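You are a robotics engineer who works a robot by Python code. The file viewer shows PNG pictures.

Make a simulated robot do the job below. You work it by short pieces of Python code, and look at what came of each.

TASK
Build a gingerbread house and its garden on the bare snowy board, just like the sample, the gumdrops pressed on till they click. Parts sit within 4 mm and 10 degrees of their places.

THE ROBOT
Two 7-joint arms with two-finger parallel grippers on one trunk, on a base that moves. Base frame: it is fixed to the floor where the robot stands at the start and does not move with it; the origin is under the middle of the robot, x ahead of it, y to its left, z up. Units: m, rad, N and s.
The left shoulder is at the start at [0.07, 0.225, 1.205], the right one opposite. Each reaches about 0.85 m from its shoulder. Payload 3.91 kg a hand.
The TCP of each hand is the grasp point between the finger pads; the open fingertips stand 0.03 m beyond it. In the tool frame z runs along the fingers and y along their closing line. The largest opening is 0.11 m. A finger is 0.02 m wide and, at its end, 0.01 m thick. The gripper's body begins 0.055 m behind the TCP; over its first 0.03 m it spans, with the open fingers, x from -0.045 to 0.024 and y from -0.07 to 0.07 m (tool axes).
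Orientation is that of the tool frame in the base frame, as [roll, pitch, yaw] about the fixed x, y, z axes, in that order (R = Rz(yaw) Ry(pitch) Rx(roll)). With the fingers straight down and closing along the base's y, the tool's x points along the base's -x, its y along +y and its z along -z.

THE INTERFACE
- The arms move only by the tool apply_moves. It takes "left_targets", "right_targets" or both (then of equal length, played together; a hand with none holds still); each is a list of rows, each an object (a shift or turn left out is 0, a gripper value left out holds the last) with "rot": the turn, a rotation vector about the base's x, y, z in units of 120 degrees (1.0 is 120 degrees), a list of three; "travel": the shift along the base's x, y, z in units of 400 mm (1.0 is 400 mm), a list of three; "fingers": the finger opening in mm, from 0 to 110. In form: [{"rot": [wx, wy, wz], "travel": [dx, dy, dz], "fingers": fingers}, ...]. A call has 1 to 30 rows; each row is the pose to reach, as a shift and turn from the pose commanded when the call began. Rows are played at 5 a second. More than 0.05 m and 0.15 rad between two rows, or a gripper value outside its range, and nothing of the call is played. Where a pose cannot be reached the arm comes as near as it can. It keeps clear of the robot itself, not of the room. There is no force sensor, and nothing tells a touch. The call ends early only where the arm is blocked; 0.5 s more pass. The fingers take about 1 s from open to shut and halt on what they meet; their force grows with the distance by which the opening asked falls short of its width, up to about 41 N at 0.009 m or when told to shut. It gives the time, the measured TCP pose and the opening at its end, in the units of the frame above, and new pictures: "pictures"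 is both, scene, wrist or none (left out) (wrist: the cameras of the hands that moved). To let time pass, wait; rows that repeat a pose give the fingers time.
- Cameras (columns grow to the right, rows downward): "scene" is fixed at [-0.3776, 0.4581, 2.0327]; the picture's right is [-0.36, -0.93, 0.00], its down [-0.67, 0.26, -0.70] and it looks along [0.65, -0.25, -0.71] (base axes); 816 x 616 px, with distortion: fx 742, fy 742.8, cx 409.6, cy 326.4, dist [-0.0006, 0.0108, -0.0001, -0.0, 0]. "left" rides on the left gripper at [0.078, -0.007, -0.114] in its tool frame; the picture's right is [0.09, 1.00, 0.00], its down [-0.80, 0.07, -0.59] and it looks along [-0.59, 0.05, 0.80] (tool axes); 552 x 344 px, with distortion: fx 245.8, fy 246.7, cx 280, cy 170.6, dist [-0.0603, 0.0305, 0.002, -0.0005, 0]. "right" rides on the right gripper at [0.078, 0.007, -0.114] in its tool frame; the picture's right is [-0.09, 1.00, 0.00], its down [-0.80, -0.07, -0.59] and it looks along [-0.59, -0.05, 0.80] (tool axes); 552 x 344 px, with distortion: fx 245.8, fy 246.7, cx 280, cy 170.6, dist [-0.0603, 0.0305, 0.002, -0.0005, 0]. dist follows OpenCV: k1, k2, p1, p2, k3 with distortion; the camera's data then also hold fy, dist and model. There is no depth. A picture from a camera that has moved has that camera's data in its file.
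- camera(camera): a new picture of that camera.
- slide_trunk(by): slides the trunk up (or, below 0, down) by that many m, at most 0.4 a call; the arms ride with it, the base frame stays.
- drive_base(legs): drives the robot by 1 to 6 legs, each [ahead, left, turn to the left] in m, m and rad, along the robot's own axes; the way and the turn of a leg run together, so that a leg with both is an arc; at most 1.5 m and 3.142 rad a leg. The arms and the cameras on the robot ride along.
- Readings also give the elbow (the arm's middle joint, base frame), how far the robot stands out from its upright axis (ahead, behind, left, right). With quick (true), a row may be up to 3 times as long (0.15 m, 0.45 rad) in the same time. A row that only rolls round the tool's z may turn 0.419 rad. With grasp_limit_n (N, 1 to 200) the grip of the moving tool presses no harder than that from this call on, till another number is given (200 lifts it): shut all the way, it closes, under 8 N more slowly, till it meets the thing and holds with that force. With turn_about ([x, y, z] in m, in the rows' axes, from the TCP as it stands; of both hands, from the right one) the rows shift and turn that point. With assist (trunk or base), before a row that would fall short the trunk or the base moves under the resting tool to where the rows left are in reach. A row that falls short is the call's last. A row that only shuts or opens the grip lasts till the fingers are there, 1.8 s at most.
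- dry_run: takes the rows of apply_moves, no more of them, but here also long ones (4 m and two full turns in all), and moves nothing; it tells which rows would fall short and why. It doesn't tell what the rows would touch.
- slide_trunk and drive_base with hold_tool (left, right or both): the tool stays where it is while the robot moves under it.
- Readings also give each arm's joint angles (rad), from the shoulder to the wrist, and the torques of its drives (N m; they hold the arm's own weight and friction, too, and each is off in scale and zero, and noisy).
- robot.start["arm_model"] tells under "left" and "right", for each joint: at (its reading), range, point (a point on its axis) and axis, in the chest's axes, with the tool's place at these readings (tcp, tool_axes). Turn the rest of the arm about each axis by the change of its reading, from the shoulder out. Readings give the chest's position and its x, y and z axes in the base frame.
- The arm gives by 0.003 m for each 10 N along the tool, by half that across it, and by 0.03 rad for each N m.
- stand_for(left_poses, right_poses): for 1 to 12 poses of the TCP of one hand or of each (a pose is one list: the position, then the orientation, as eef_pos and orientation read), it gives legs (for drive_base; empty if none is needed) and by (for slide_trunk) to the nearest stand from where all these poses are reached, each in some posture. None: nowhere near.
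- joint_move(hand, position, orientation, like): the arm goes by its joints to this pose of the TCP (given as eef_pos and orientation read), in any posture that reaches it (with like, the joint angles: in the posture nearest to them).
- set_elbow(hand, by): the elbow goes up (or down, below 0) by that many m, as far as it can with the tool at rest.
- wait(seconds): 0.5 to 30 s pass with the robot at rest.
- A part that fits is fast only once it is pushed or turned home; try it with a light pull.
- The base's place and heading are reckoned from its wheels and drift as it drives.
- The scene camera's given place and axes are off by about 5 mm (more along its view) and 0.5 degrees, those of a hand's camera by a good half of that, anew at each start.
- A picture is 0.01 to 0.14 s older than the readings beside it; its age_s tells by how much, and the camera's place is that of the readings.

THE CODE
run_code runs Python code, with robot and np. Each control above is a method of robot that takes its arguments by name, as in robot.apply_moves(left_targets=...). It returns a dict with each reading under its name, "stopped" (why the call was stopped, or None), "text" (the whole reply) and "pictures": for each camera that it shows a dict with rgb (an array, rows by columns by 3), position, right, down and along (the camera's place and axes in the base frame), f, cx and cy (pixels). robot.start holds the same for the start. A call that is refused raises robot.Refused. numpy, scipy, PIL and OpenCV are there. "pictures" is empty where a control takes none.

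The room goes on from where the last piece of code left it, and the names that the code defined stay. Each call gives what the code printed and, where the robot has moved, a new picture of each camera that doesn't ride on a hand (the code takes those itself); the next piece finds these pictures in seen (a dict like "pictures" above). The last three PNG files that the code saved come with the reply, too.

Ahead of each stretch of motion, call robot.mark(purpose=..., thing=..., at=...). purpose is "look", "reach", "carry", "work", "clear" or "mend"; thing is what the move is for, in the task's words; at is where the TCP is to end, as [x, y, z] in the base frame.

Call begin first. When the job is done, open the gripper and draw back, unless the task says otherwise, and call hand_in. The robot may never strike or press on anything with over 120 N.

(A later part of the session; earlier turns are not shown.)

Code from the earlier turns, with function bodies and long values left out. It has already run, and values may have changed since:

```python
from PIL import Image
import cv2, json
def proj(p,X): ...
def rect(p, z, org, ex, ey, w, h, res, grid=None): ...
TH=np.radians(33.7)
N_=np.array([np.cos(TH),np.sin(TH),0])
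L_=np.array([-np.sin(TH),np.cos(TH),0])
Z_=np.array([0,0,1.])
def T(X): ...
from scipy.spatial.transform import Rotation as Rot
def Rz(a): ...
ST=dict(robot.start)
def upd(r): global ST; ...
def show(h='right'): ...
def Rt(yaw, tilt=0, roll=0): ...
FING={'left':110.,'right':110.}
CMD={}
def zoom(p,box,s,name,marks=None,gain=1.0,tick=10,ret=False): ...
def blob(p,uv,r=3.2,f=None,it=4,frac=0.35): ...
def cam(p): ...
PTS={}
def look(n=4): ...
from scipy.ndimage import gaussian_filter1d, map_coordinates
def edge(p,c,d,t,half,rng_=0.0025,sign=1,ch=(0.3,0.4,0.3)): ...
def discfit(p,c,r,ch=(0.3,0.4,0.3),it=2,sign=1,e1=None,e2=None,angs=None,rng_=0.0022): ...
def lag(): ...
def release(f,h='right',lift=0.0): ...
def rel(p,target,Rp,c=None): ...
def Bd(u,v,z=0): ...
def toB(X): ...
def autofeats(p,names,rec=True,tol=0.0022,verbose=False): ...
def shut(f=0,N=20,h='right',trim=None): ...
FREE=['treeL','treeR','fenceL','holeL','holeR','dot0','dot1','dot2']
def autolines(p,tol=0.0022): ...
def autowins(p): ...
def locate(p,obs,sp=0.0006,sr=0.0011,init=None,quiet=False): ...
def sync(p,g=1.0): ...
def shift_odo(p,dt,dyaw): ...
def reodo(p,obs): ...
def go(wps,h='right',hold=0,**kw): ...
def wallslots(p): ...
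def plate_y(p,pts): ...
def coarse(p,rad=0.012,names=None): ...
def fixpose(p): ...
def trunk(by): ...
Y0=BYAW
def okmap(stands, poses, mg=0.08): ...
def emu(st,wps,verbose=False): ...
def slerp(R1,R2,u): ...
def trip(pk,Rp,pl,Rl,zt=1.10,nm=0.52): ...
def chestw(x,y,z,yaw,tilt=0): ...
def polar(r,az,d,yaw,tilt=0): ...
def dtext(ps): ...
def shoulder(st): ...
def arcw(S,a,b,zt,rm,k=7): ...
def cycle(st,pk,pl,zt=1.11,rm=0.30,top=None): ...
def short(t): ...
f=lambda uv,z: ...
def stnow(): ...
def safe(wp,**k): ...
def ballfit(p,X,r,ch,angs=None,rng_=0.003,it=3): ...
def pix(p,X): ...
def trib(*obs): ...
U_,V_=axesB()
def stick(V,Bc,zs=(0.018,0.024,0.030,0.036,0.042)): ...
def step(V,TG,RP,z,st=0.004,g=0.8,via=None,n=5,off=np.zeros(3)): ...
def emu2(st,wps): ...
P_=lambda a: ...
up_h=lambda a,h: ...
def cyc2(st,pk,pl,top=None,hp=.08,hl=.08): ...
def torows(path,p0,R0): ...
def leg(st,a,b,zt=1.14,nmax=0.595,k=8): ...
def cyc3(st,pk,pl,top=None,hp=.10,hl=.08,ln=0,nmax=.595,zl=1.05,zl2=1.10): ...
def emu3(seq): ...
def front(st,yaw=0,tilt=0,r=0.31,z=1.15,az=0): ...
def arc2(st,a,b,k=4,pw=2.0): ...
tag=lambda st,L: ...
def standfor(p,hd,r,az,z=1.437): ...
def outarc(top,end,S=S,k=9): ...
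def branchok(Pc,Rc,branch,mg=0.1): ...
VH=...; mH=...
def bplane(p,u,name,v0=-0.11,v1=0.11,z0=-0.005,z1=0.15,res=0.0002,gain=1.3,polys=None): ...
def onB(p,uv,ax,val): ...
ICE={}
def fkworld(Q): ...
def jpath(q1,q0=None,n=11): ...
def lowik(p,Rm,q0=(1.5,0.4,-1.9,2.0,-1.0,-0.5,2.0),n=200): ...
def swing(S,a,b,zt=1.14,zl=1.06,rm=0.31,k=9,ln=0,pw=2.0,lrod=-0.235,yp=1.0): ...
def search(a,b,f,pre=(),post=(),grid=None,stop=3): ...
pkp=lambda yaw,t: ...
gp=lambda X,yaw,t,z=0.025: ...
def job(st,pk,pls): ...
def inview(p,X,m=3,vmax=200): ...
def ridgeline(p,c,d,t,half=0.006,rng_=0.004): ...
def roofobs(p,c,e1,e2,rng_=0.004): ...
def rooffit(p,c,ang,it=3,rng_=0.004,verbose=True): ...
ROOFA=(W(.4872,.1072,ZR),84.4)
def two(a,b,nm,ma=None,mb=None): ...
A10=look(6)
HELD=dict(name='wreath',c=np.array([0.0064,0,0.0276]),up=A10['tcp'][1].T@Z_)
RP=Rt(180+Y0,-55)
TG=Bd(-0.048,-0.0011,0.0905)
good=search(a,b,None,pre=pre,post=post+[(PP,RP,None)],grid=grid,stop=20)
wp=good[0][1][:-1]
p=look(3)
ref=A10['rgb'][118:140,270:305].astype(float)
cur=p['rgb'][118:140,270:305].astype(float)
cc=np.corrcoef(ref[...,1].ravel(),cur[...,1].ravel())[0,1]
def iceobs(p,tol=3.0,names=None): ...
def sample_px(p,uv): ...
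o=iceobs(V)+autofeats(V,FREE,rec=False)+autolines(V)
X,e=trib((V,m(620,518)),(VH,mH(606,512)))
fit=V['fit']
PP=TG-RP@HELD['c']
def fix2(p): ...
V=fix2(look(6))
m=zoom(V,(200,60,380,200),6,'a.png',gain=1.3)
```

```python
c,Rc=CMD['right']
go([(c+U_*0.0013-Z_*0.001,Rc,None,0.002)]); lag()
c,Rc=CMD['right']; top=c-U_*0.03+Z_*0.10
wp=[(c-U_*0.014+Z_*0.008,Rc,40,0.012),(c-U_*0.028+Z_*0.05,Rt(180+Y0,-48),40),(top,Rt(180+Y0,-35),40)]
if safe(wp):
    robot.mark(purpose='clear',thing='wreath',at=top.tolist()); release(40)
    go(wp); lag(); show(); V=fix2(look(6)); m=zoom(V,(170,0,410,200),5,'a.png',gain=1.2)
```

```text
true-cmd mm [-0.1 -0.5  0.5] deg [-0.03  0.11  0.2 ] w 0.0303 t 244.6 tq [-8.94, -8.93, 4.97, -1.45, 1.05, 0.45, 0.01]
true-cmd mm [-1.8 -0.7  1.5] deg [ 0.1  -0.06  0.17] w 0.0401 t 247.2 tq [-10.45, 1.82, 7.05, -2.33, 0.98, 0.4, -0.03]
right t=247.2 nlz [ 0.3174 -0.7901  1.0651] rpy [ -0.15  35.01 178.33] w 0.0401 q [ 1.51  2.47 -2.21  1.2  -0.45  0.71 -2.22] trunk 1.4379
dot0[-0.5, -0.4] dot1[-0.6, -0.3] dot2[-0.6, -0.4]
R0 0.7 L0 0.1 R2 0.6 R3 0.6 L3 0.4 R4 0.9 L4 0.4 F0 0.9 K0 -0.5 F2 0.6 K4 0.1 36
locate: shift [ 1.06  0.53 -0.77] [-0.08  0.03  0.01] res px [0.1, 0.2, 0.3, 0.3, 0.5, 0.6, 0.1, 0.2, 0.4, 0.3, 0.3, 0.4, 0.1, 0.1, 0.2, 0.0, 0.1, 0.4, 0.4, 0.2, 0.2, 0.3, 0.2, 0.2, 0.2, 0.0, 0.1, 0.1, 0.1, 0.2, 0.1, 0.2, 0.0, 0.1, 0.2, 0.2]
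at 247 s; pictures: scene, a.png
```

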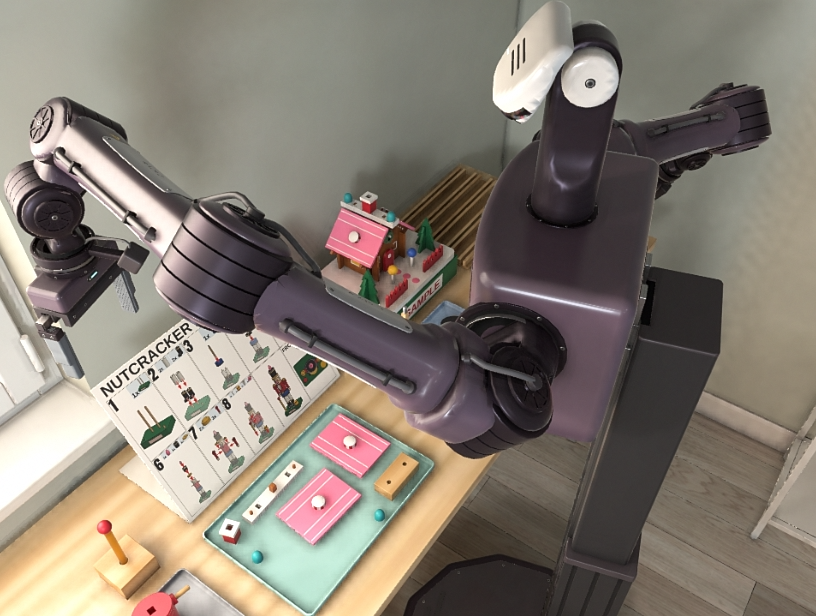

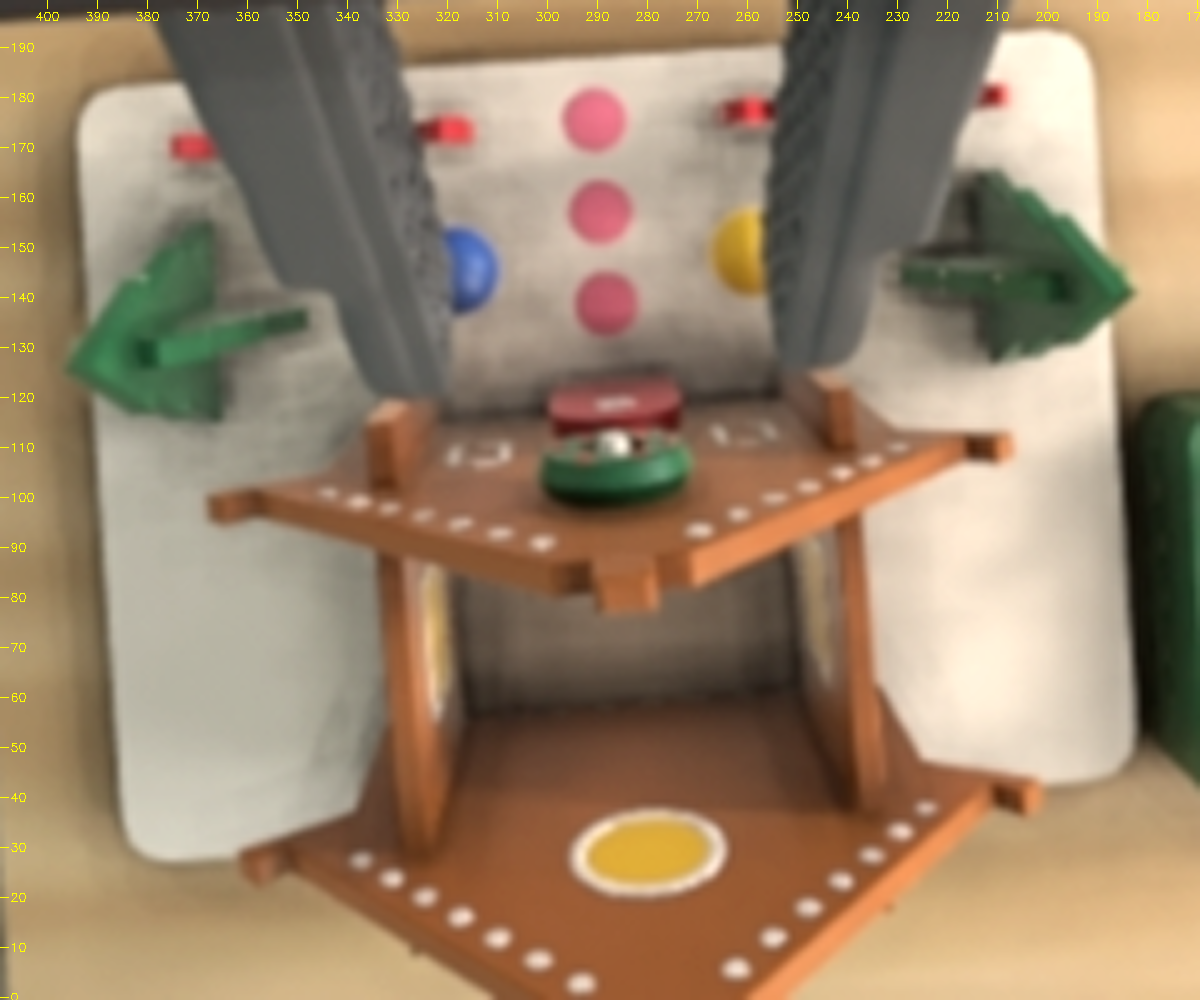

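```python
VT=V; o=autofeats(VT,FREE,rec=False)+autolines(VT); locate(VT,o,sp=[0.0015,0.0015,0.0007])
for g in 'FK':
    for sd in 'LR':
        for i in range(7):
            nm='i%s%s%d'%(g,sd,i)
            if nm not in ICE: continue
            oo=iceobs(VT,names=[nm])
            if not oo: continue
            X,e=trib((VH,pix(VH,ICE[nm])),(VT,oo[0][1])); print(nm,np.round(toB(X)*1000,1),e,np.round(onB(VT,oo[0][1],2,0.1162-0.008*i)*1000,1))
im=rect(cam(VT),0,Bd(-0.04,0,0.1372),-V_,U_,0.05,0.03,0.00005); im=np.clip(im*1.3,0,255).astype(np.uint8).copy()
for k in range(-20,21,5):
    for j in range(-10,11,5): cv2.circle(im,(500+k*20,300+j*20),2,(0,255,255),-1)
Image.fromarray(im).save('a.png')
```

```text
dot0[0.2, -0.0] dot1[0.3, 0.0] dot2[0.2, -0.0]
R0 0.1 L0 0.1 R2 -0.1 R3 -0.1 L3 0.3 R4 0.1 L4 0.3 F0 -0.0 K0 -0.2 F2 -0.3 K4 0.3 locate: shift [ 0.63  0.34 -0.79] [-0.01 -0.    0.01] res px [0.1, 0.0, 0.1, 0.1, 0.1, 0.0, 0.0, 0.2, 0.1, 0.2, 0.1, 0.2, 0.1, 0.2]
iFL0 [-43.3  13.  116.9] [0.1, 0.1] [-43.1  12.9 116.2]
iFL1 [-43.4  20.9 109.1] [0.1, 0.1] [-43.2  20.9 108.2]
iFL2 [-43.5  29.  100.6] [0.2, 0.2] [-43.4  28.9 100.2]
iFL3 [-43.1  36.9  92.5] [0.0, 0.0] [-43.   36.9  92.2]
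iFL4 [-43.3  45.2  84.7] [0.2, 0.2] [-43.1  45.5  84.2]
iFL5 [-43.3  53.3  76.6] [0.2, 0.2] [-43.1  53.6  76.2]
iFR0 [-43.1 -15.2 116.4] [0.1, 0.1] [-43.1 -15.4 116.2]
iFR1 [-43.1 -23.2 108.4] [0.2, 0.2] [-43.2 -23.4 108.2]
iFR2 [-43.5 -31.1 101.1] [0.3, 0.3] [-43.3 -31.5 100.2]
iFR3 [-43.3 -39.2  92.7] [0.3, 0.3] [-43.3 -39.6  92.2]
iFR4 [-43.2 -47.2  84.8] [0.3, 0.3] [-43.2 -47.6  84.2]
iFR5 [-43.  -54.9  76.9] [0.3, 0.3] [-43.  -55.3  76.2]
iKL0 [ 36.6  14.3 116.8] [0.1, 0.1] [ 37.   14.2 116.2]
iKL1 [ 36.8  22.3 108.7] [0.2, 0.2] [ 37.   22.2 108.2]
iKL2 [ 36.5  30.4 100.8] [0.1, 0.1] [ 36.8  30.4 100.2]
iKL3 [36.9 38.5 92.6] [0.1, 0.1] [37.1 38.4 92.2]
iKL4 [36.8 46.4 84.6] [0.0, 0.0] [37.1 46.5 84.2]
iKL5 [36.6 54.4 77. ] [0.1, 0.1] [37.1 54.7 76.2]
iKL6 [36.6 62.4 68.9] [0.3, 0.3] [36.9 62.4 68.2]
iKR4 [ 36.8 -45.7  84.7] [0.2, 0.2] [ 37.  -46.   84.2]
iKR5 [ 37.2 -53.9  76. ] [0.1, 0.1] [ 37.  -54.   76.2]
iKR6 [ 36.6 -61.8  69.1] [0.0, 0.0] [ 37.  -62.   68.2]
at 247 s; pictures: a.png
```

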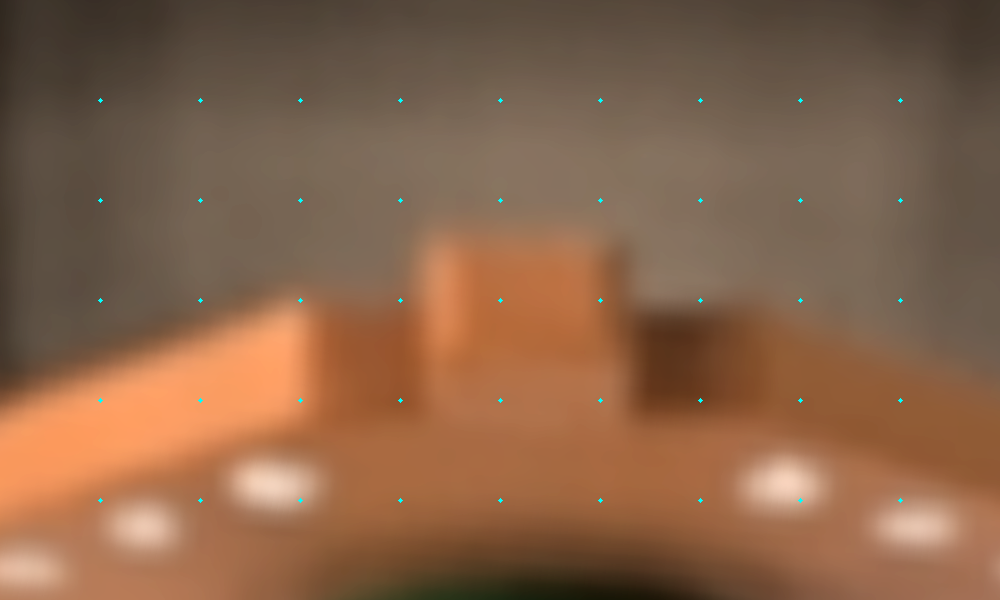

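```python
for nm in ICE:
    b=toB(ICE[nm]); i=int(nm[3]); sg=1 if nm[2]=='L' else -1
    ICE[nm]=Bd(-0.0432 if nm[1]=='F' else 0.0369,(-0.0011 if nm[1]=='F' else 0.0002)+sg*(0.0141+0.00803*i),0.1164-0.008*i)
for i in range(4): ICE['iKR%d'%i]=Bd(0.0369,0.0002-(0.0141+0.00803*i),0.1164-0.008*i)
PTS.update(ICE)
RA=Rt(174.4,0); GA=ROOFA[0]+Z_*0.002-RA@np.array([0,0,0.03])
a=(CMD['right'][0],180+Y0,-35); b=(GA+Z_*0.11,174.4,0)
grid=[dict(zl=zl,ln=ln,rm=0.31,zt=1.125) for ln in (5,15,22) for zl in (1.10,1.06)]
good=search(a,b,36,post=[(GA,RA,36)],grid=grid,stop=20)
```

```text
{'zl': 1.1, 'ln': 5, 'rm': 0.31, 'zt': 1.125} 27 OK
{'zl': 1.06, 'ln': 5, 'rm': 0.31, 'zt': 1.125} 27 OK
{'zl': 1.1, 'ln': 15, 'rm': 0.31, 'zt': 1.125} 27 OK
{'zl': 1.06, 'ln': 15, 'rm': 0.31, 'zt': 1.125} 27 OK
{'zl': 1.1, 'ln': 22, 'rm': 0.31, 'zt': 1.125} 27 OK
{'zl': 1.06, 'ln': 22, 'rm': 0.31, 'zt': 1.125} 27 OK
at 247 s; pictures: scene
```

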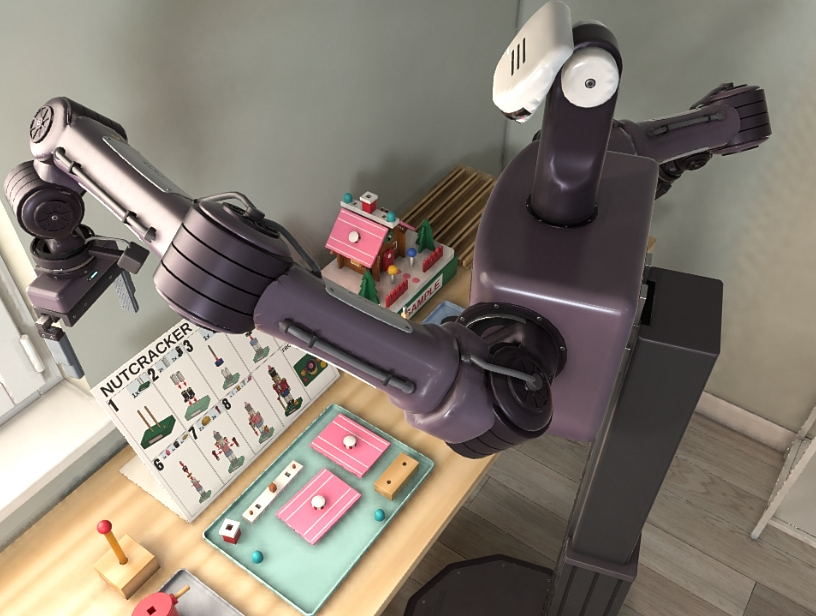

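```python
wp=good[2][1][:-1]+[(GA+Z_*0.04,RA,36),(GA+Z_*0.02,RA,36,0.015)]
if safe(wp):
    robot.mark(purpose='reach',thing='roof panel',at=GA.tolist())
    go(wp); lag(); show(); A11=look(6); m=zoom(A11,(130,0,440,210),4,'a.png')
    cA,aA=rooffit(A11,*ROOFA,rng_=0.006); print(T(cA-ROOFA[0])*1000,aA-ROOFA[1])
```

```text
true-cmd mm [ 0.3  0.5 -0.1] deg [-0.01 -0.23 -0.04] w 0.0366 t 253.6 tq [15.85, -3.0, 6.97, 1.62, 0.16, -0.03, -0.02]
right t=253.6 nlz [0.4869 0.107  0.918 ] rpy [  0.03   0.23 174.32] w 0.0366 q [ 1.18 -0.13 -2.    1.2  -1.08 -0.24  0.15] trunk 1.4384
roof [0.488  0.1063 0.8663] ang 84.20 [(-48, -40, 0.1), (-28, -40, 0.1), (28, -40, 0.1), (48, -40, 0.0), (-48, -22, 0.0), (-28, -22, -0.0), (28, -22, -0.0), (48, -22, -0.1), (-48, 22, -0.3), (62, -32, -0.3), (62, -11, -0.3), (62, 11, -0.3), (62, 32, -0.3), (-62, -32, 0.3), (-62, -11, 0.3), (-62, 11, 0.3), (-62, 32, 0.4)]
[ 0.7867 -0.8739  0.    ] -0.200104453492429
at 254 s; pictures: scene, a.png
```

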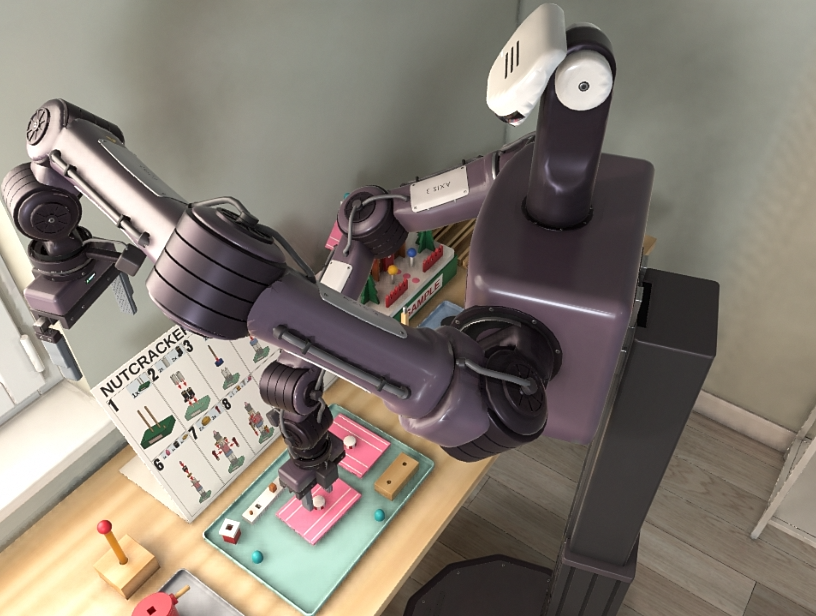

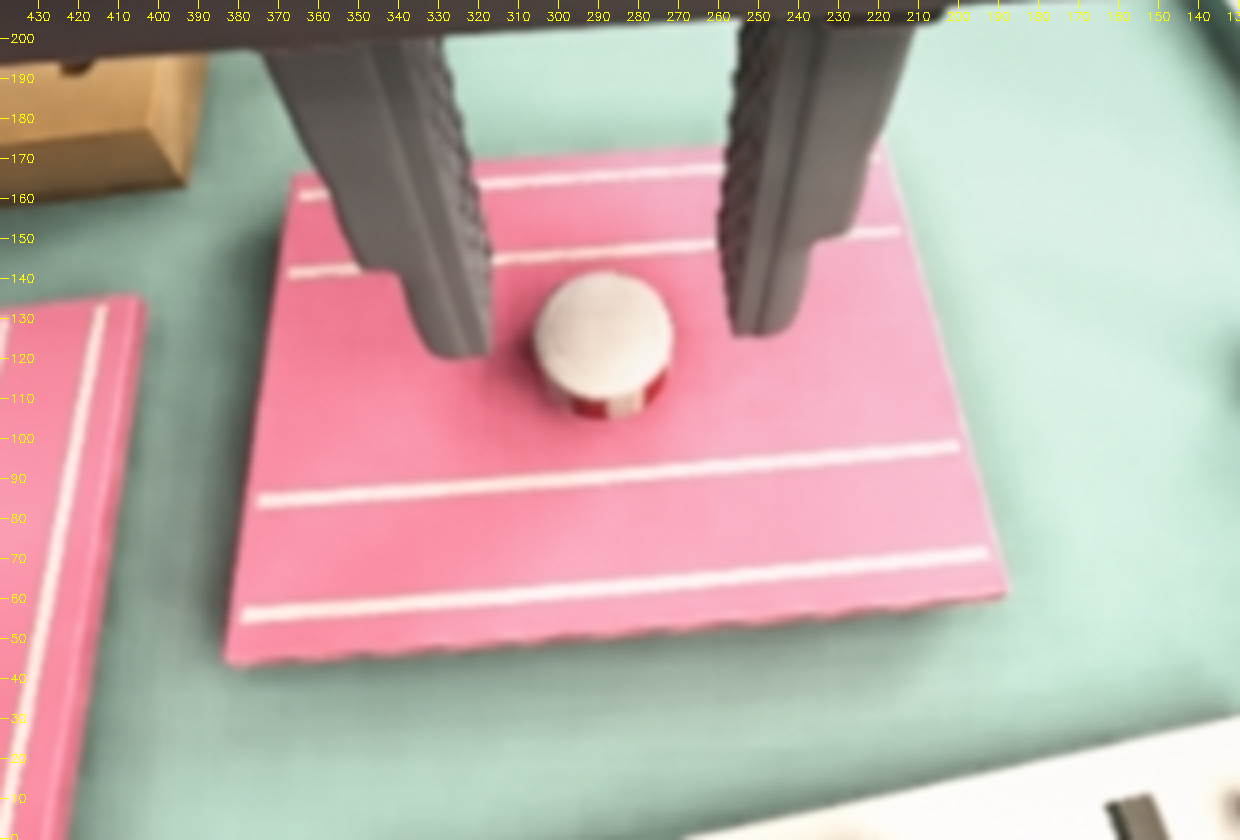

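```python
K,i=discfit(A11,cA+Z_*0.011,0.011,ch=(0,1,0),sign=-1,rng_=0.003); print('cap',T(K-cA)*1000,i)
RA=Rt(90+aA,0); GA=cA+Z_*0.0018-RA@np.array([0,0,0.03]); A11['fit']=A11['tcp']; sync(A11,0.7)
go([(GA,RA,30,0.008)]); shut(0,35); lag(); A12=look(6); m=zoom(A12,(130,0,440,210),4,'a.png')
c2,a2=rooffit(A12,cA,aA); t,Rm=A12['tcp']
e1=N_*np.cos(np.radians(a2))+L_*np.sin(np.radians(a2)); print('centre in tool',Rm.T@(c2-t),'e1',Rm.T@e1,'up',Rm.T@Z_)
```

```text
cap [ 1.1084  0.2953 11.    ] [11.72  0.14]
shut: w 0.0225
true-cmd mm [-0.   0.   0.7] deg [-0.14  0.21  0.23] w 0.0225 t 256.1 tq [15.28, -3.52, 6.65, 1.11, -0.02, -0.09, -0.03]
roof [0.4881 0.1062 0.8663] ang 84.22 [(-48, -40, 0.1), (-28, -40, 0.1), (28, -40, 0.1), (48, -40, 0.0), (-48, -22, 0.0), (-28, -22, 0.0), (28, -22, -0.0), (48, -22, 0.0), (-48, 22, -0.1), (48, 22, -0.2), (-48, 40, -0.1), (62, -32, -0.1), (62, -11, -0.3), (62, 11, -0.2), (62, 32, -0.3), (-62, -32, 0.2), (-62, -11, 0.2), (-62, 11, 0.2), (-62, 32, 0.3)]
centre in tool [0.0002 0.     0.0325] e1 [ 0.0038 -1.     -0.0028] up [-0.0034  0.0028 -1.    ]
at 256 s; pictures: scene, a.png
```

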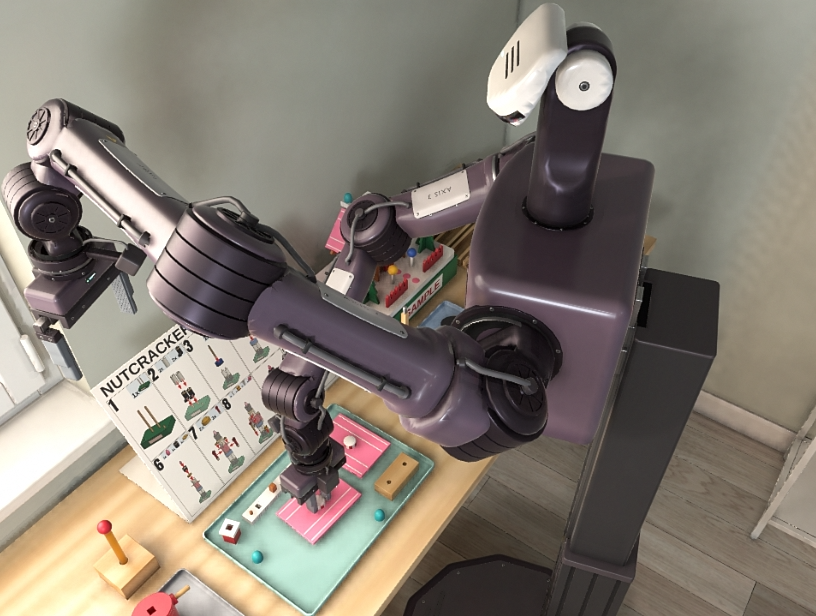

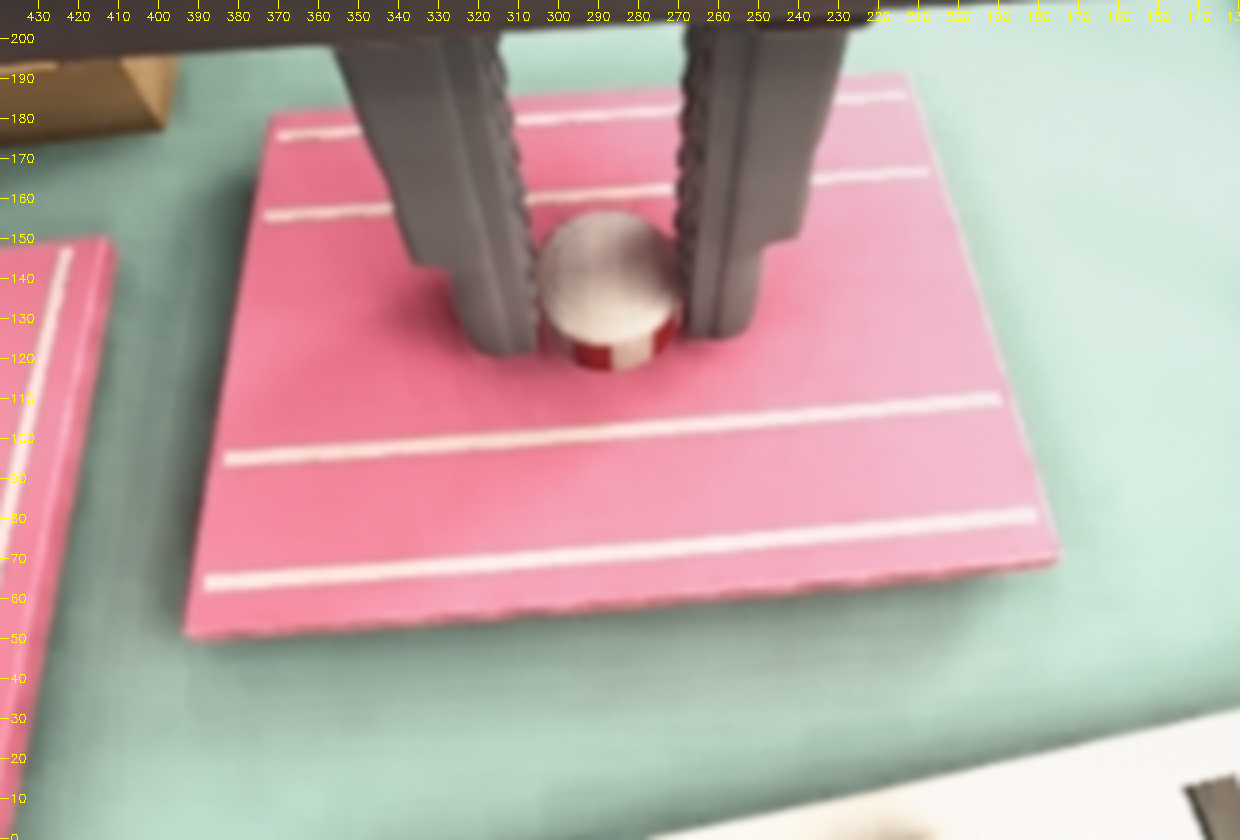

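```python
e2=np.cross(Z_,e1)
print('half widths',[round(0.046+edge(A12,c2+sg*0.046*e2+a_*e1,sg*e2,e1,0.004,0.003,-1,(1,-1,0) if sg>0 else (1,0,0)),4) for sg in (1,-1) for a_ in (-0.05,0.05)],'tree',toB(PTS['treeL']),toB(PTS['treeR']))
HELD=dict(name='roofA',c=Rm.T@(c2-t))
def slope(sg):
    nn=(sg*V_+Z_)/np.sqrt(2); ss=(-sg*V_+Z_)/np.sqrt(2); notch=Bd(0,sg*0.0788-0.00045,0.060)
    return nn,ss,notch+0.046*ss+0.006*nn
nn,ss,TG=slope(1); RP=Rt(90+Y0,-45); PP=TG-RP@HELD['c']; print(toB(TG),toB(PP),RP[:,2]@nn)
G,Rg=CMD['right']; a=(G+Z_*0.13,90+aA,0); b=(PP+nn*0.035+Z_*0.08,90+Y0,-40)
pre=[(G+[0,0,0.02],Rg,None,0.015),(a[0],Rt(a[1],a[2]),None)]
post=[(PP+nn*0.035+Z_*0.015,RP,None),(PP+nn*0.02+ss*0.0015,RP,None,0.012)]
grid=[dict(zl=zl,ln=ln,rm=0.31,zt=1.135) for ln in (5,12) for zl in (1.12,1.10)]
good=search(a,b,None,pre=pre,post=post+[(PP,RP,None)],grid=grid,stop=20)
```

```text
half widths [np.float64(0.0455), np.float64(0.0455), np.float64(0.0472), np.float64(0.0465)] tree [-0.075   0.108   0.0002] [-0.075  -0.1078  0.0002]
[-0.      0.0501  0.0968] [0.     0.0732 0.1196] -0.9999999999999999
{'zl': 1.12, 'ln': 5, 'rm': 0.31, 'zt': 1.135} 29 OK
{'zl': 1.1, 'ln': 5, 'rm': 0.31, 'zt': 1.135} 29 OK
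{'zl': 1.12, 'ln': 12, 'rm': 0.31, 'zt': 1.135} 29 OK
{'zl': 1.1, 'ln': 12, 'rm': 0.31, 'zt': 1.135} 29 OK
at 256 s; pictures: scene
```

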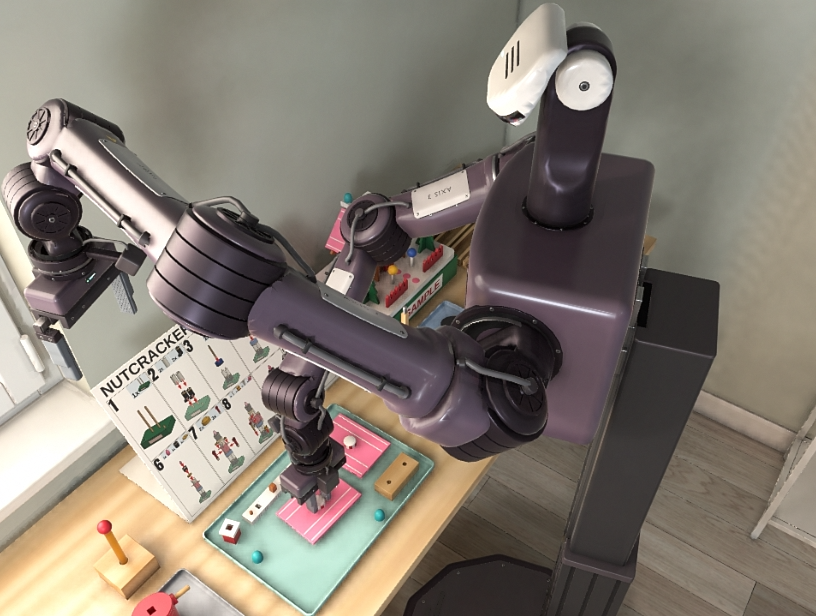

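```python
b=(PP+nn*0.014+Z_*0.12,90+Y0,-42)
post=[(PP+nn*0.014+Z_*0.035,RP,None),(PP+nn*0.014+Z_*0.006,RP,None,0.012)]
good=search(a,b,None,pre=pre,post=post+[(PP,RP,None)],grid=grid,stop=1)
wp=good[0][1][:-1]
for w in wp: print(np.round(T(w[0]),3),np.round(T(w[1][:,2]),2))
if safe(wp):
    robot.mark(purpose='carry',thing='roof panel',at=PP.tolist())
    go(wp); lag(); show(); V=look(6); m=zoom(V,(90,0,480,215),3,'a.png',gain=1.1)
```

```text
{'zl': 1.12, 'ln': 5, 'rm': 0.31, 'zt': 1.135} 30 OK
[0.488 0.106 0.918] [ 0.  0. -1.]
[0.488 0.106 1.028] [ 0.  0. -1.]
[0.537 0.014 1.064] [ 0.02  0.02 -1.  ]
[ 0.566 -0.072  1.098] [ 0.05  0.03 -1.  ]
[ 0.581 -0.152  1.13 ] [ 0.07  0.03 -1.  ]
[ 0.588 -0.226  1.135] [ 0.08  0.01 -1.  ]
[ 0.588 -0.297  1.135] [ 0.09 -0.01 -1.  ]
[ 0.582 -0.37   1.127] [ 0.08 -0.07 -0.99]
[ 0.568 -0.447  1.12 ] [ 0.05 -0.18 -0.98]
[ 0.542 -0.53   1.12 ] [ 0.03 -0.32 -0.95]
[ 0.497 -0.619  1.118] [ 0.   -0.49 -0.87]
[ 0.428 -0.708  1.114] [-0.02 -0.67 -0.74]
[ 0.428 -0.708  1.029] [-0.02 -0.71 -0.71]
[ 0.428 -0.708  1.   ] [-0.02 -0.71 -0.71]
true-cmd mm [-0.  -1.2  1.8] deg [ 0.29  0.12 -0.18] w 0.0225 t 263.0 tq [0.07, 11.57, 3.59, -1.31, -0.35, -0.86, 0.02]
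right t=263.0 nlz [ 0.4272 -0.7089  1.0012] rpy [ 0.15 44.75 88.15] w 0.0225 q [ 0.88  1.82 -1.98  1.74 -0.65 -0.75  0.25] trunk 1.4362
at 263 s; pictures: scene, a.png
```

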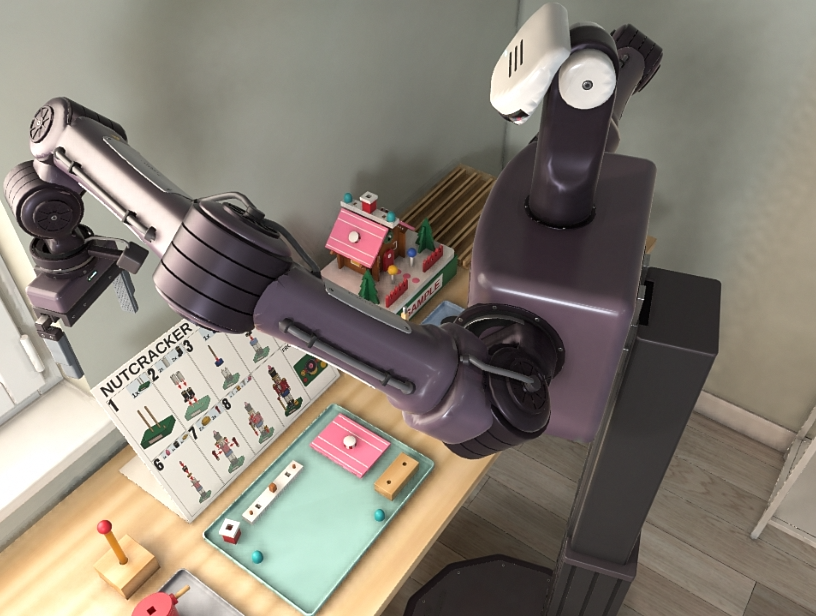

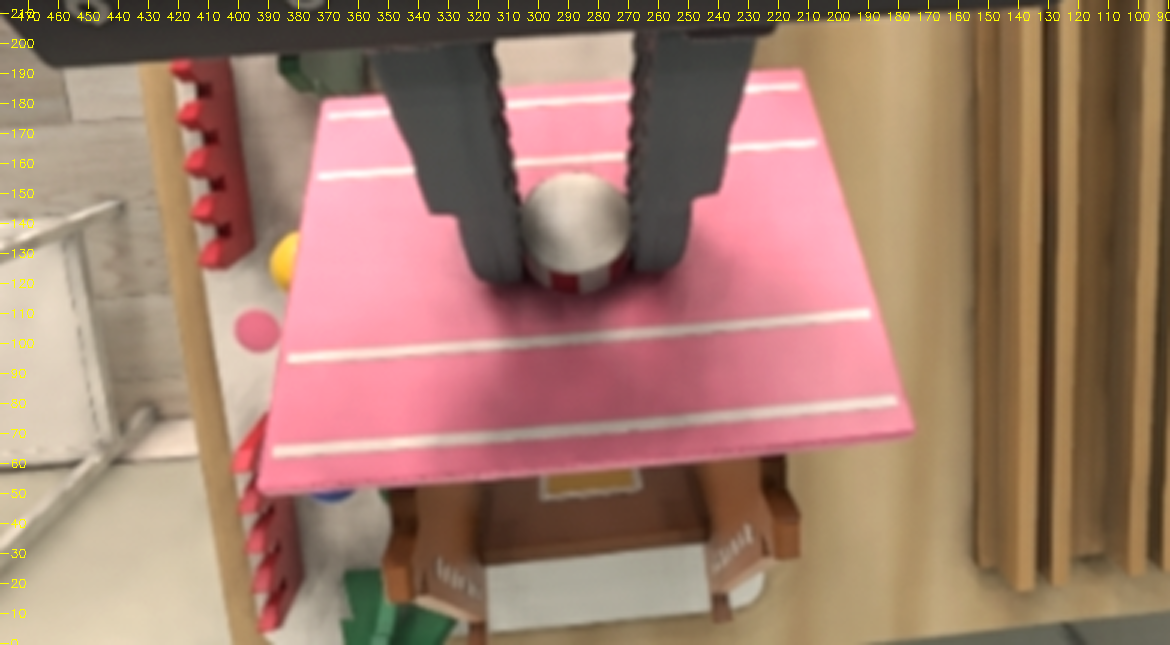

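```python
def tabpolys(p):
    out=[]
    for u0,v0 in ((-0.040,-0.0012),(0.040,0.0002)):
        for z,h in ((0.1372,0.0035),(0.127,0.005)):
            out.append(proj(cam(p),np.array([Bd(u0+a*0.003,v0+b*h,z) for a,b in ((1,1),(1,-1),(-1,-1),(-1,1),(1,1))])))
    return out
o=autofeats(V,FREE,rec=False)+autolines(V); print(len(o)); locate(V,o,sp=[0.0015,0.0015,0.0007]); d=rel(V,TG,RP)
t,Rm=V['fit']; e=t+Rm@HELD['c']-TG; print('u,s,n',np.round([e@U_*1000,e@ss*1000,e@nn*1000],2))
i1=zoom(V,(310,0,370,60),9,None,marks=tabpolys(V),gain=1.5,ret=True); i2=zoom(V,(200,10,260,70),9,None,marks=tabpolys(V),gain=1.5,ret=True)
Image.fromarray(np.hstack([i1,i2])).save('a.png')
ref=A12['rgb'][55:190,185:385,1].astype(np.float32); cur=V['rgb'][55:190,185:385,1].astype(np.float32)
def heldroof(p,c,R_e1,R_up):
    t,Rm=p.get('fit',p['tcp']); cc=t+Rm@c; e1=Rm@R_e1; e2=np.cross(Rm@R_up,e1); o=roofobs(p,cc,e1,e2,0.003)
    print([(int(a*1000),int(b*1000),round(float(r)*1000,1)) for a,b,_,r in o])
heldroof(V,HELD['c'],A12['tcp'][1].T@e1,A12['tcp'][1].T@Z_)
```

```text
x:dot0 x:dot1 dot2[-0.6, -1.1]
F2 0.7 2
locate: shift [ 0.58  0.94 -0.14] [ 0.01 -0.   -0.  ] res px [0.0, 0.1]
part minus place mm [ 0.76  9.77 17.44] deg [ 0.29  0.12 -0.18]
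u,s,n [ 0.46  5.41 19.25]
[(-48, -40, 0.2), (-28, -40, 0.2), (28, -40, 0.2), (48, -40, 0.1), (-48, -22, 0.2), (-28, -22, 0.2), (28, -22, 0.1), (48, -22, 0.1), (-48, 22, 0.2), (48, 22, 0.0), (62, -32, -0.0), (62, -11, 0.1), (62, 11, 0.2), (62, 32, 0.1), (-62, -32, -0.3), (-62, -11, 0.4), (-62, 11, 0.1), (-62, 32, 0.1)]
at 263 s; pictures: a.png
```

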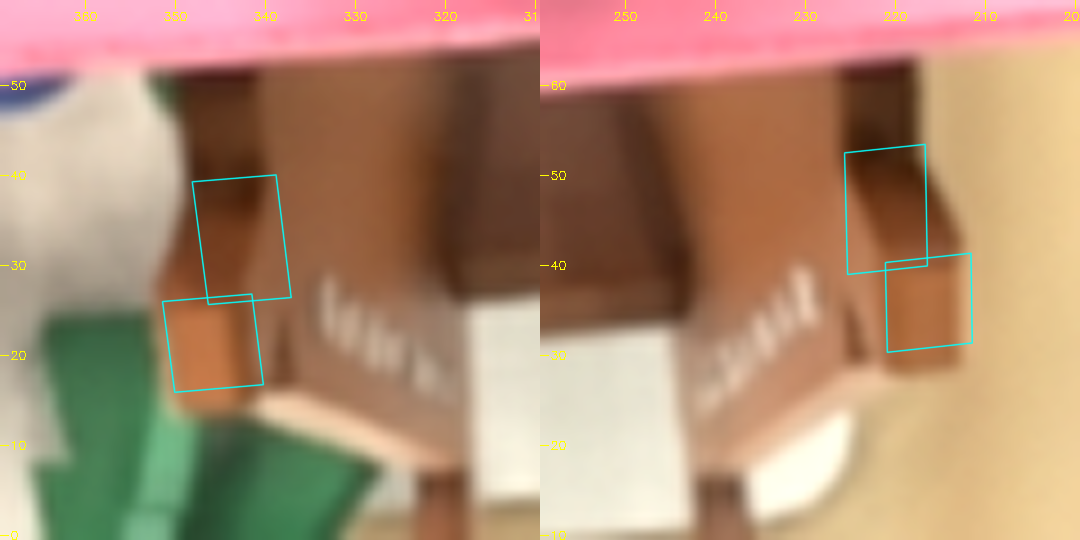

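```python
t,Rm=V['fit']; V['fit']=(t+U_*0.0004,Rm); sync(V,0.8)
go([(PP+nn*0.010+ss*0.0018,RP,None,0.005),(PP+nn*0.003+ss*0.0018,RP,None,0.003)]); lag()
def roofcheck(n=6):
    V=look(n); o=autofeats(V,FREE,rec=False)+autolines(V)+autowins(V); print(len(o))
    if o: locate(V,o,sp=[0.0015,0.0015,0.0007])
    else: V['fit']=V['tcp']
    t,Rm=V['fit']; e=t+Rm@HELD['c']-TG; print('u,s,n',np.round([e@U_*1000,e@ss*1000,e@nn*1000],2),'deg',np.round(np.degrees(Rz(-TH)@Rot.from_matrix(Rm@RP.T).as_rotvec()),2))
    return V
V=roofcheck(); zoom(V,(170,0,420,110),4,'a.png',marks=tabpolys(V),gain=1.3)
heldroof(V,HELD['c'],A12['tcp'][1].T@e1,A12['tcp'][1].T@Z_)
```

```text
true-cmd mm [-0.4 -1.6 -1. ] deg [-0.01 -0.09  0.4 ] w 0.0225 t 264.4 tq [0.45, 12.1, 3.39, -1.76, -0.3, -0.78, -0.04]
x:dot0 x:dot1 dot2[0.4, -2.0]
F2 -0.3 2
locate: shift [-0.42  1.84 -0.11] [ 0.01  0.   -0.01] res px [0.1, 0.1]
u,s,n [-0.62  0.85  2.41] deg [-0.   -0.09  0.39]
[(-48, -40, 0.2), (-28, -40, 0.2), (28, -40, 0.2), (48, -40, 0.1), (-48, -22, 0.2), (-28, -22, 0.2), (28, -22, 0.1), (48, -22, 0.1), (-48, 22, 0.2), (48, 22, 0.0), (62, -32, -0.1), (62, -11, 0.1), (62, 11, 0.1), (62, 32, 0.1), (-62, -32, 0.5), (-62, -11, 0.1), (-62, 11, 0.2), (-62, 32, 0.1)]
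at 264 s; pictures: scene, a.png
```

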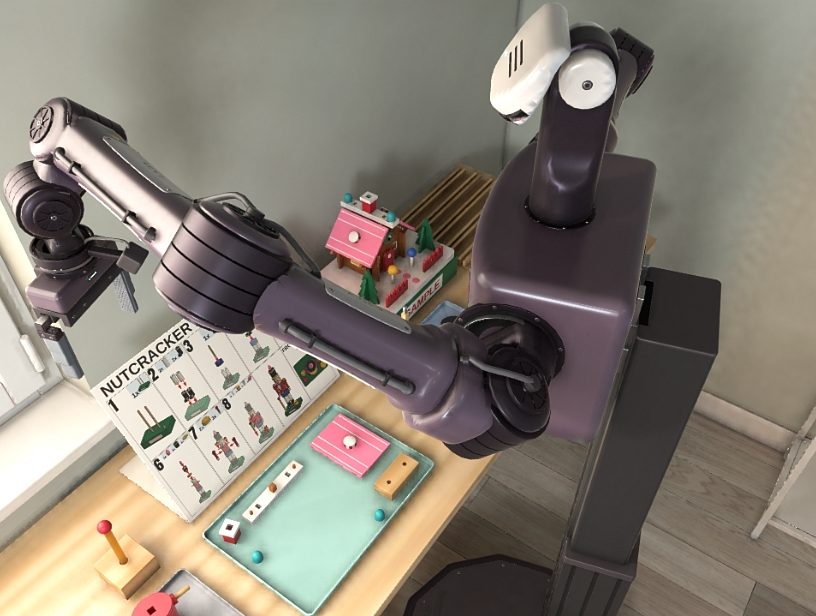

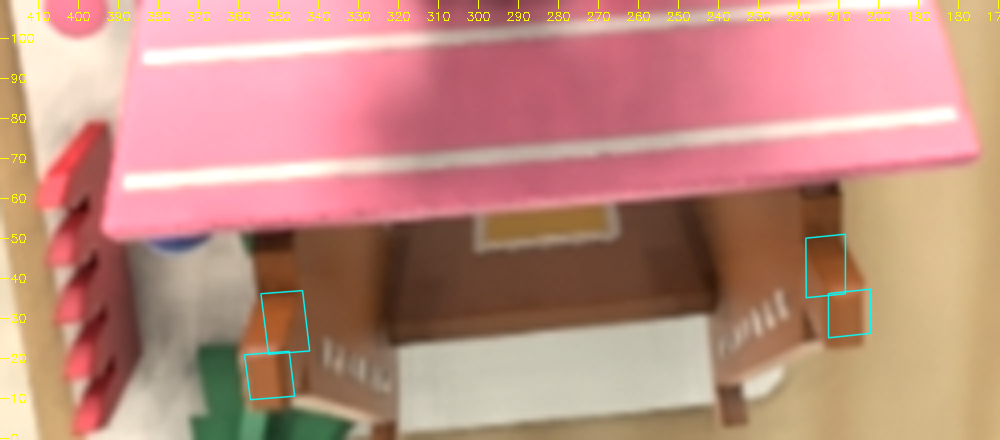

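```python
c,Rc=CMD['right']
go([(c-nn*0.0026,Rc,None,0.002),(c-nn*0.0033-ss*0.0007,Rc,None,0.001)]); lag()
V=roofcheck(); zoom(V,(150,0,440,210),4,'a.png',marks=tabpolys(V),gain=1.2)
heldroof(V,HELD['c'],A12['tcp'][1].T@e1,A12['tcp'][1].T@Z_)
```

```text
true-cmd mm [-1.1 -0.2  1.4] deg [-0.18 -0.04  0.35] w 0.0225 t 265.5 tq [0.78, 10.38, 2.58, -2.26, -0.22, -0.32, -0.04]
x:dot0 x:dot1 dot2[0.0, -2.1]
F2 -0.0 2
locate: shift [-0.08  1.93 -0.13] [ 0.01  0.   -0.01] res px [0.1, 0.0]
u,s,n [-1.03  0.87  1.77] deg [-0.17 -0.05  0.35]
[(-48, -40, 0.2), (-28, -40, 0.2), (28, -40, 0.1), (48, -40, 0.1), (-48, -22, 0.2), (-28, -22, 0.2), (28, -22, 0.0), (48, -22, 0.1), (-48, 22, 0.2), (48, 22, 0.2), (62, -32, -0.0), (62, -11, 0.2), (62, 11, 0.4), (62, 32, 0.4), (-62, -32, 0.6), (-62, -11, 0.2), (-62, 11, 0.3), (-62, 32, 0.3)]
at 266 s; pictures: scene, a.png
```

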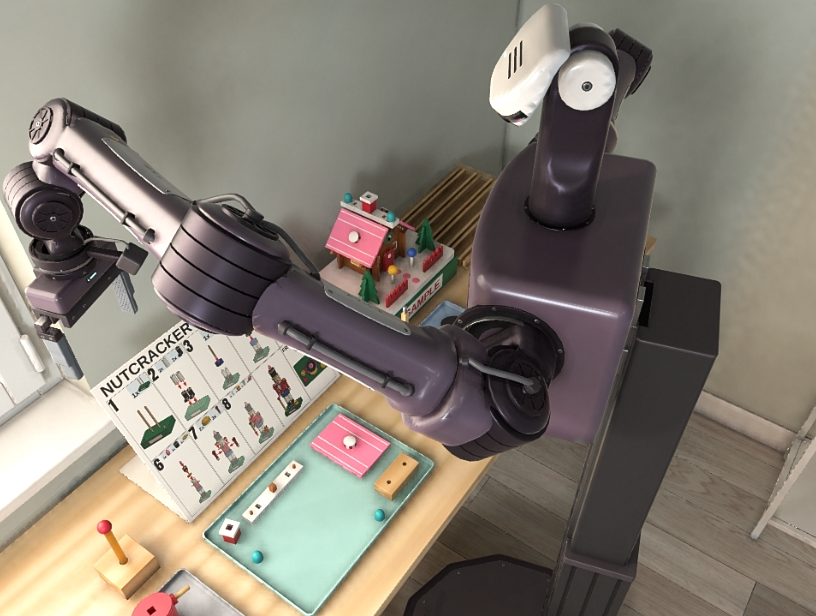

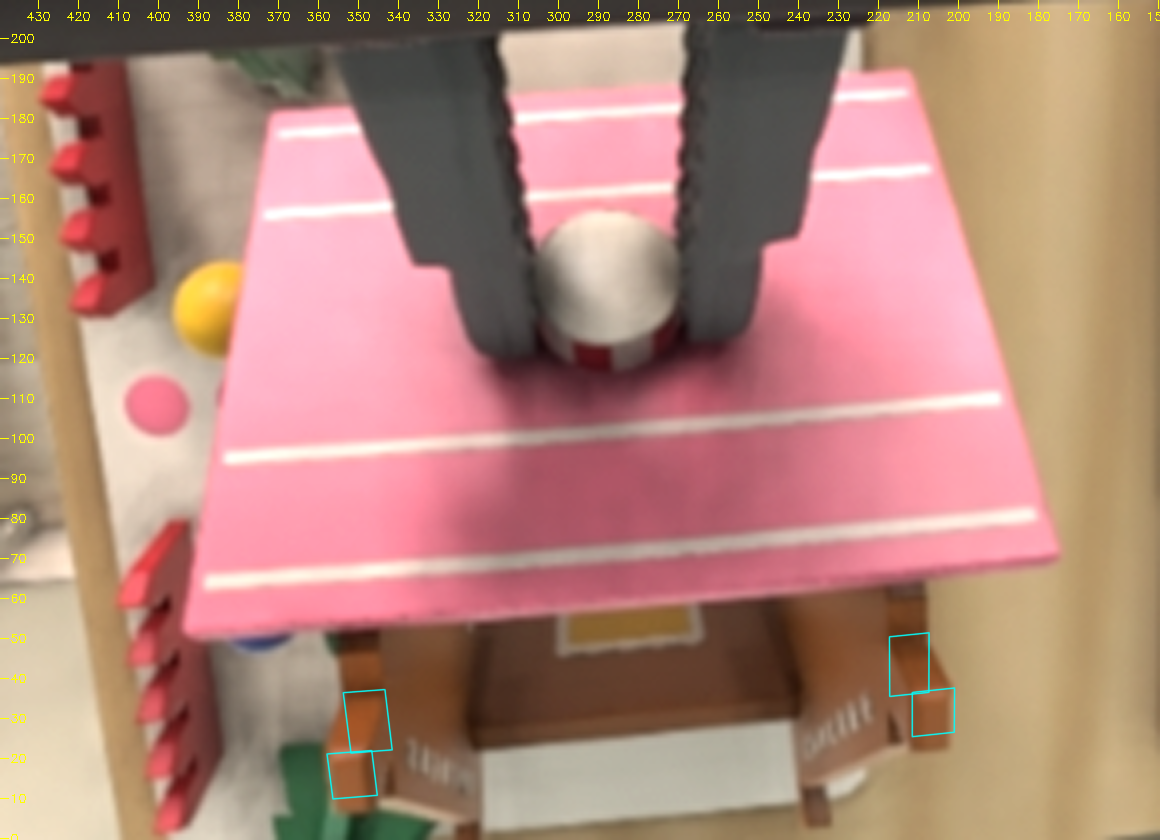

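```python
c,Rc=CMD['right']; c=c+nn*0.002; top=c+nn*0.02+Z_*0.10
wp=[(c+nn*0.016,Rc,36,0.012),(top,Rt(90+Y0,-30),36)]
robot.mark(purpose='clear',thing='roof panel',at=top.tolist())
CMD0=CMD['right']; upd(robot.apply_moves(right_targets=torows([(c,Rc,0),(c,Rc,36)],*CMD0))); CMD['right']=(c,Rc); FING['right']=36
print('w',ST['right_width'])
if ST['right_width']<0.03: release(36)
if safe(wp):
    go(wp); lag(); show(); V=look(6); o=autofeats(V,FREE,rec=False)+autolines(V)+autowins(V); locate(V,o,sp=[0.0015,0.0015,0.0007])
    corners=lambda TG,ss:np.array([TG+a*0.062*U_+b*0.046*ss for a,b in ((1,1),(1,-1),(-1,-1),(-1,1),(1,1))])
    zoom(V,(170,0,420,200),4,'a.png',marks=tabpolys(V)+[proj(cam(V),corners(TG,ss))],gain=1.2)
    oo=roofobs(V,TG,U_,ss,0.004); print([(int(a*1000),int(b*1000),round(float(r)*1000,1)) for a,b,_,r in oo])
```

```text
w 0.0365
true-cmd mm [ 1.1 -0.1 -2.6] deg [ 0.19 -0.15  0.02] w 0.0365 t 268.1 tq [-1.65, 9.51, 6.19, -2.1, -0.08, -0.43, -0.04]
right t=268.1 nlz [ 0.4281 -0.7036  1.098 ] rpy [-0.09 29.74 88.21] w 0.0365 q [ 0.96  2.19 -1.74  1.89 -0.83 -0.4   0.02] trunk 1.4405
x:dot0 x:dot1 dot2[1.3, 1.7]
L3 0.8 L4 0.7 K0 -0.8 F2 -1.0 F4 -1.8 locate: shift [-0.62 -1.06  1.45] [-0.02  0.    0.05] res px [0.2, 0.0, 0.1, 0.7, 0.1, 0.4]
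[(28, -40, 0.2), (28, -22, 0.2), (-48, 22, 1.0), (-28, 22, 1.0), (28, 22, 0.8), (48, 22, 0.7), (-48, 40, 1.2), (-28, 40, 1.1), (28, 40, 1.0), (48, 40, 0.9), (62, -11, 0.4), (62, 11, 0.5), (62, 32, 0.3), (-62, -32, -1.4), (-62, -11, -1.4), (-62, 11, -1.4), (-62, 32, 3.6)]
at 268 s; pictures: scene, a.png
```

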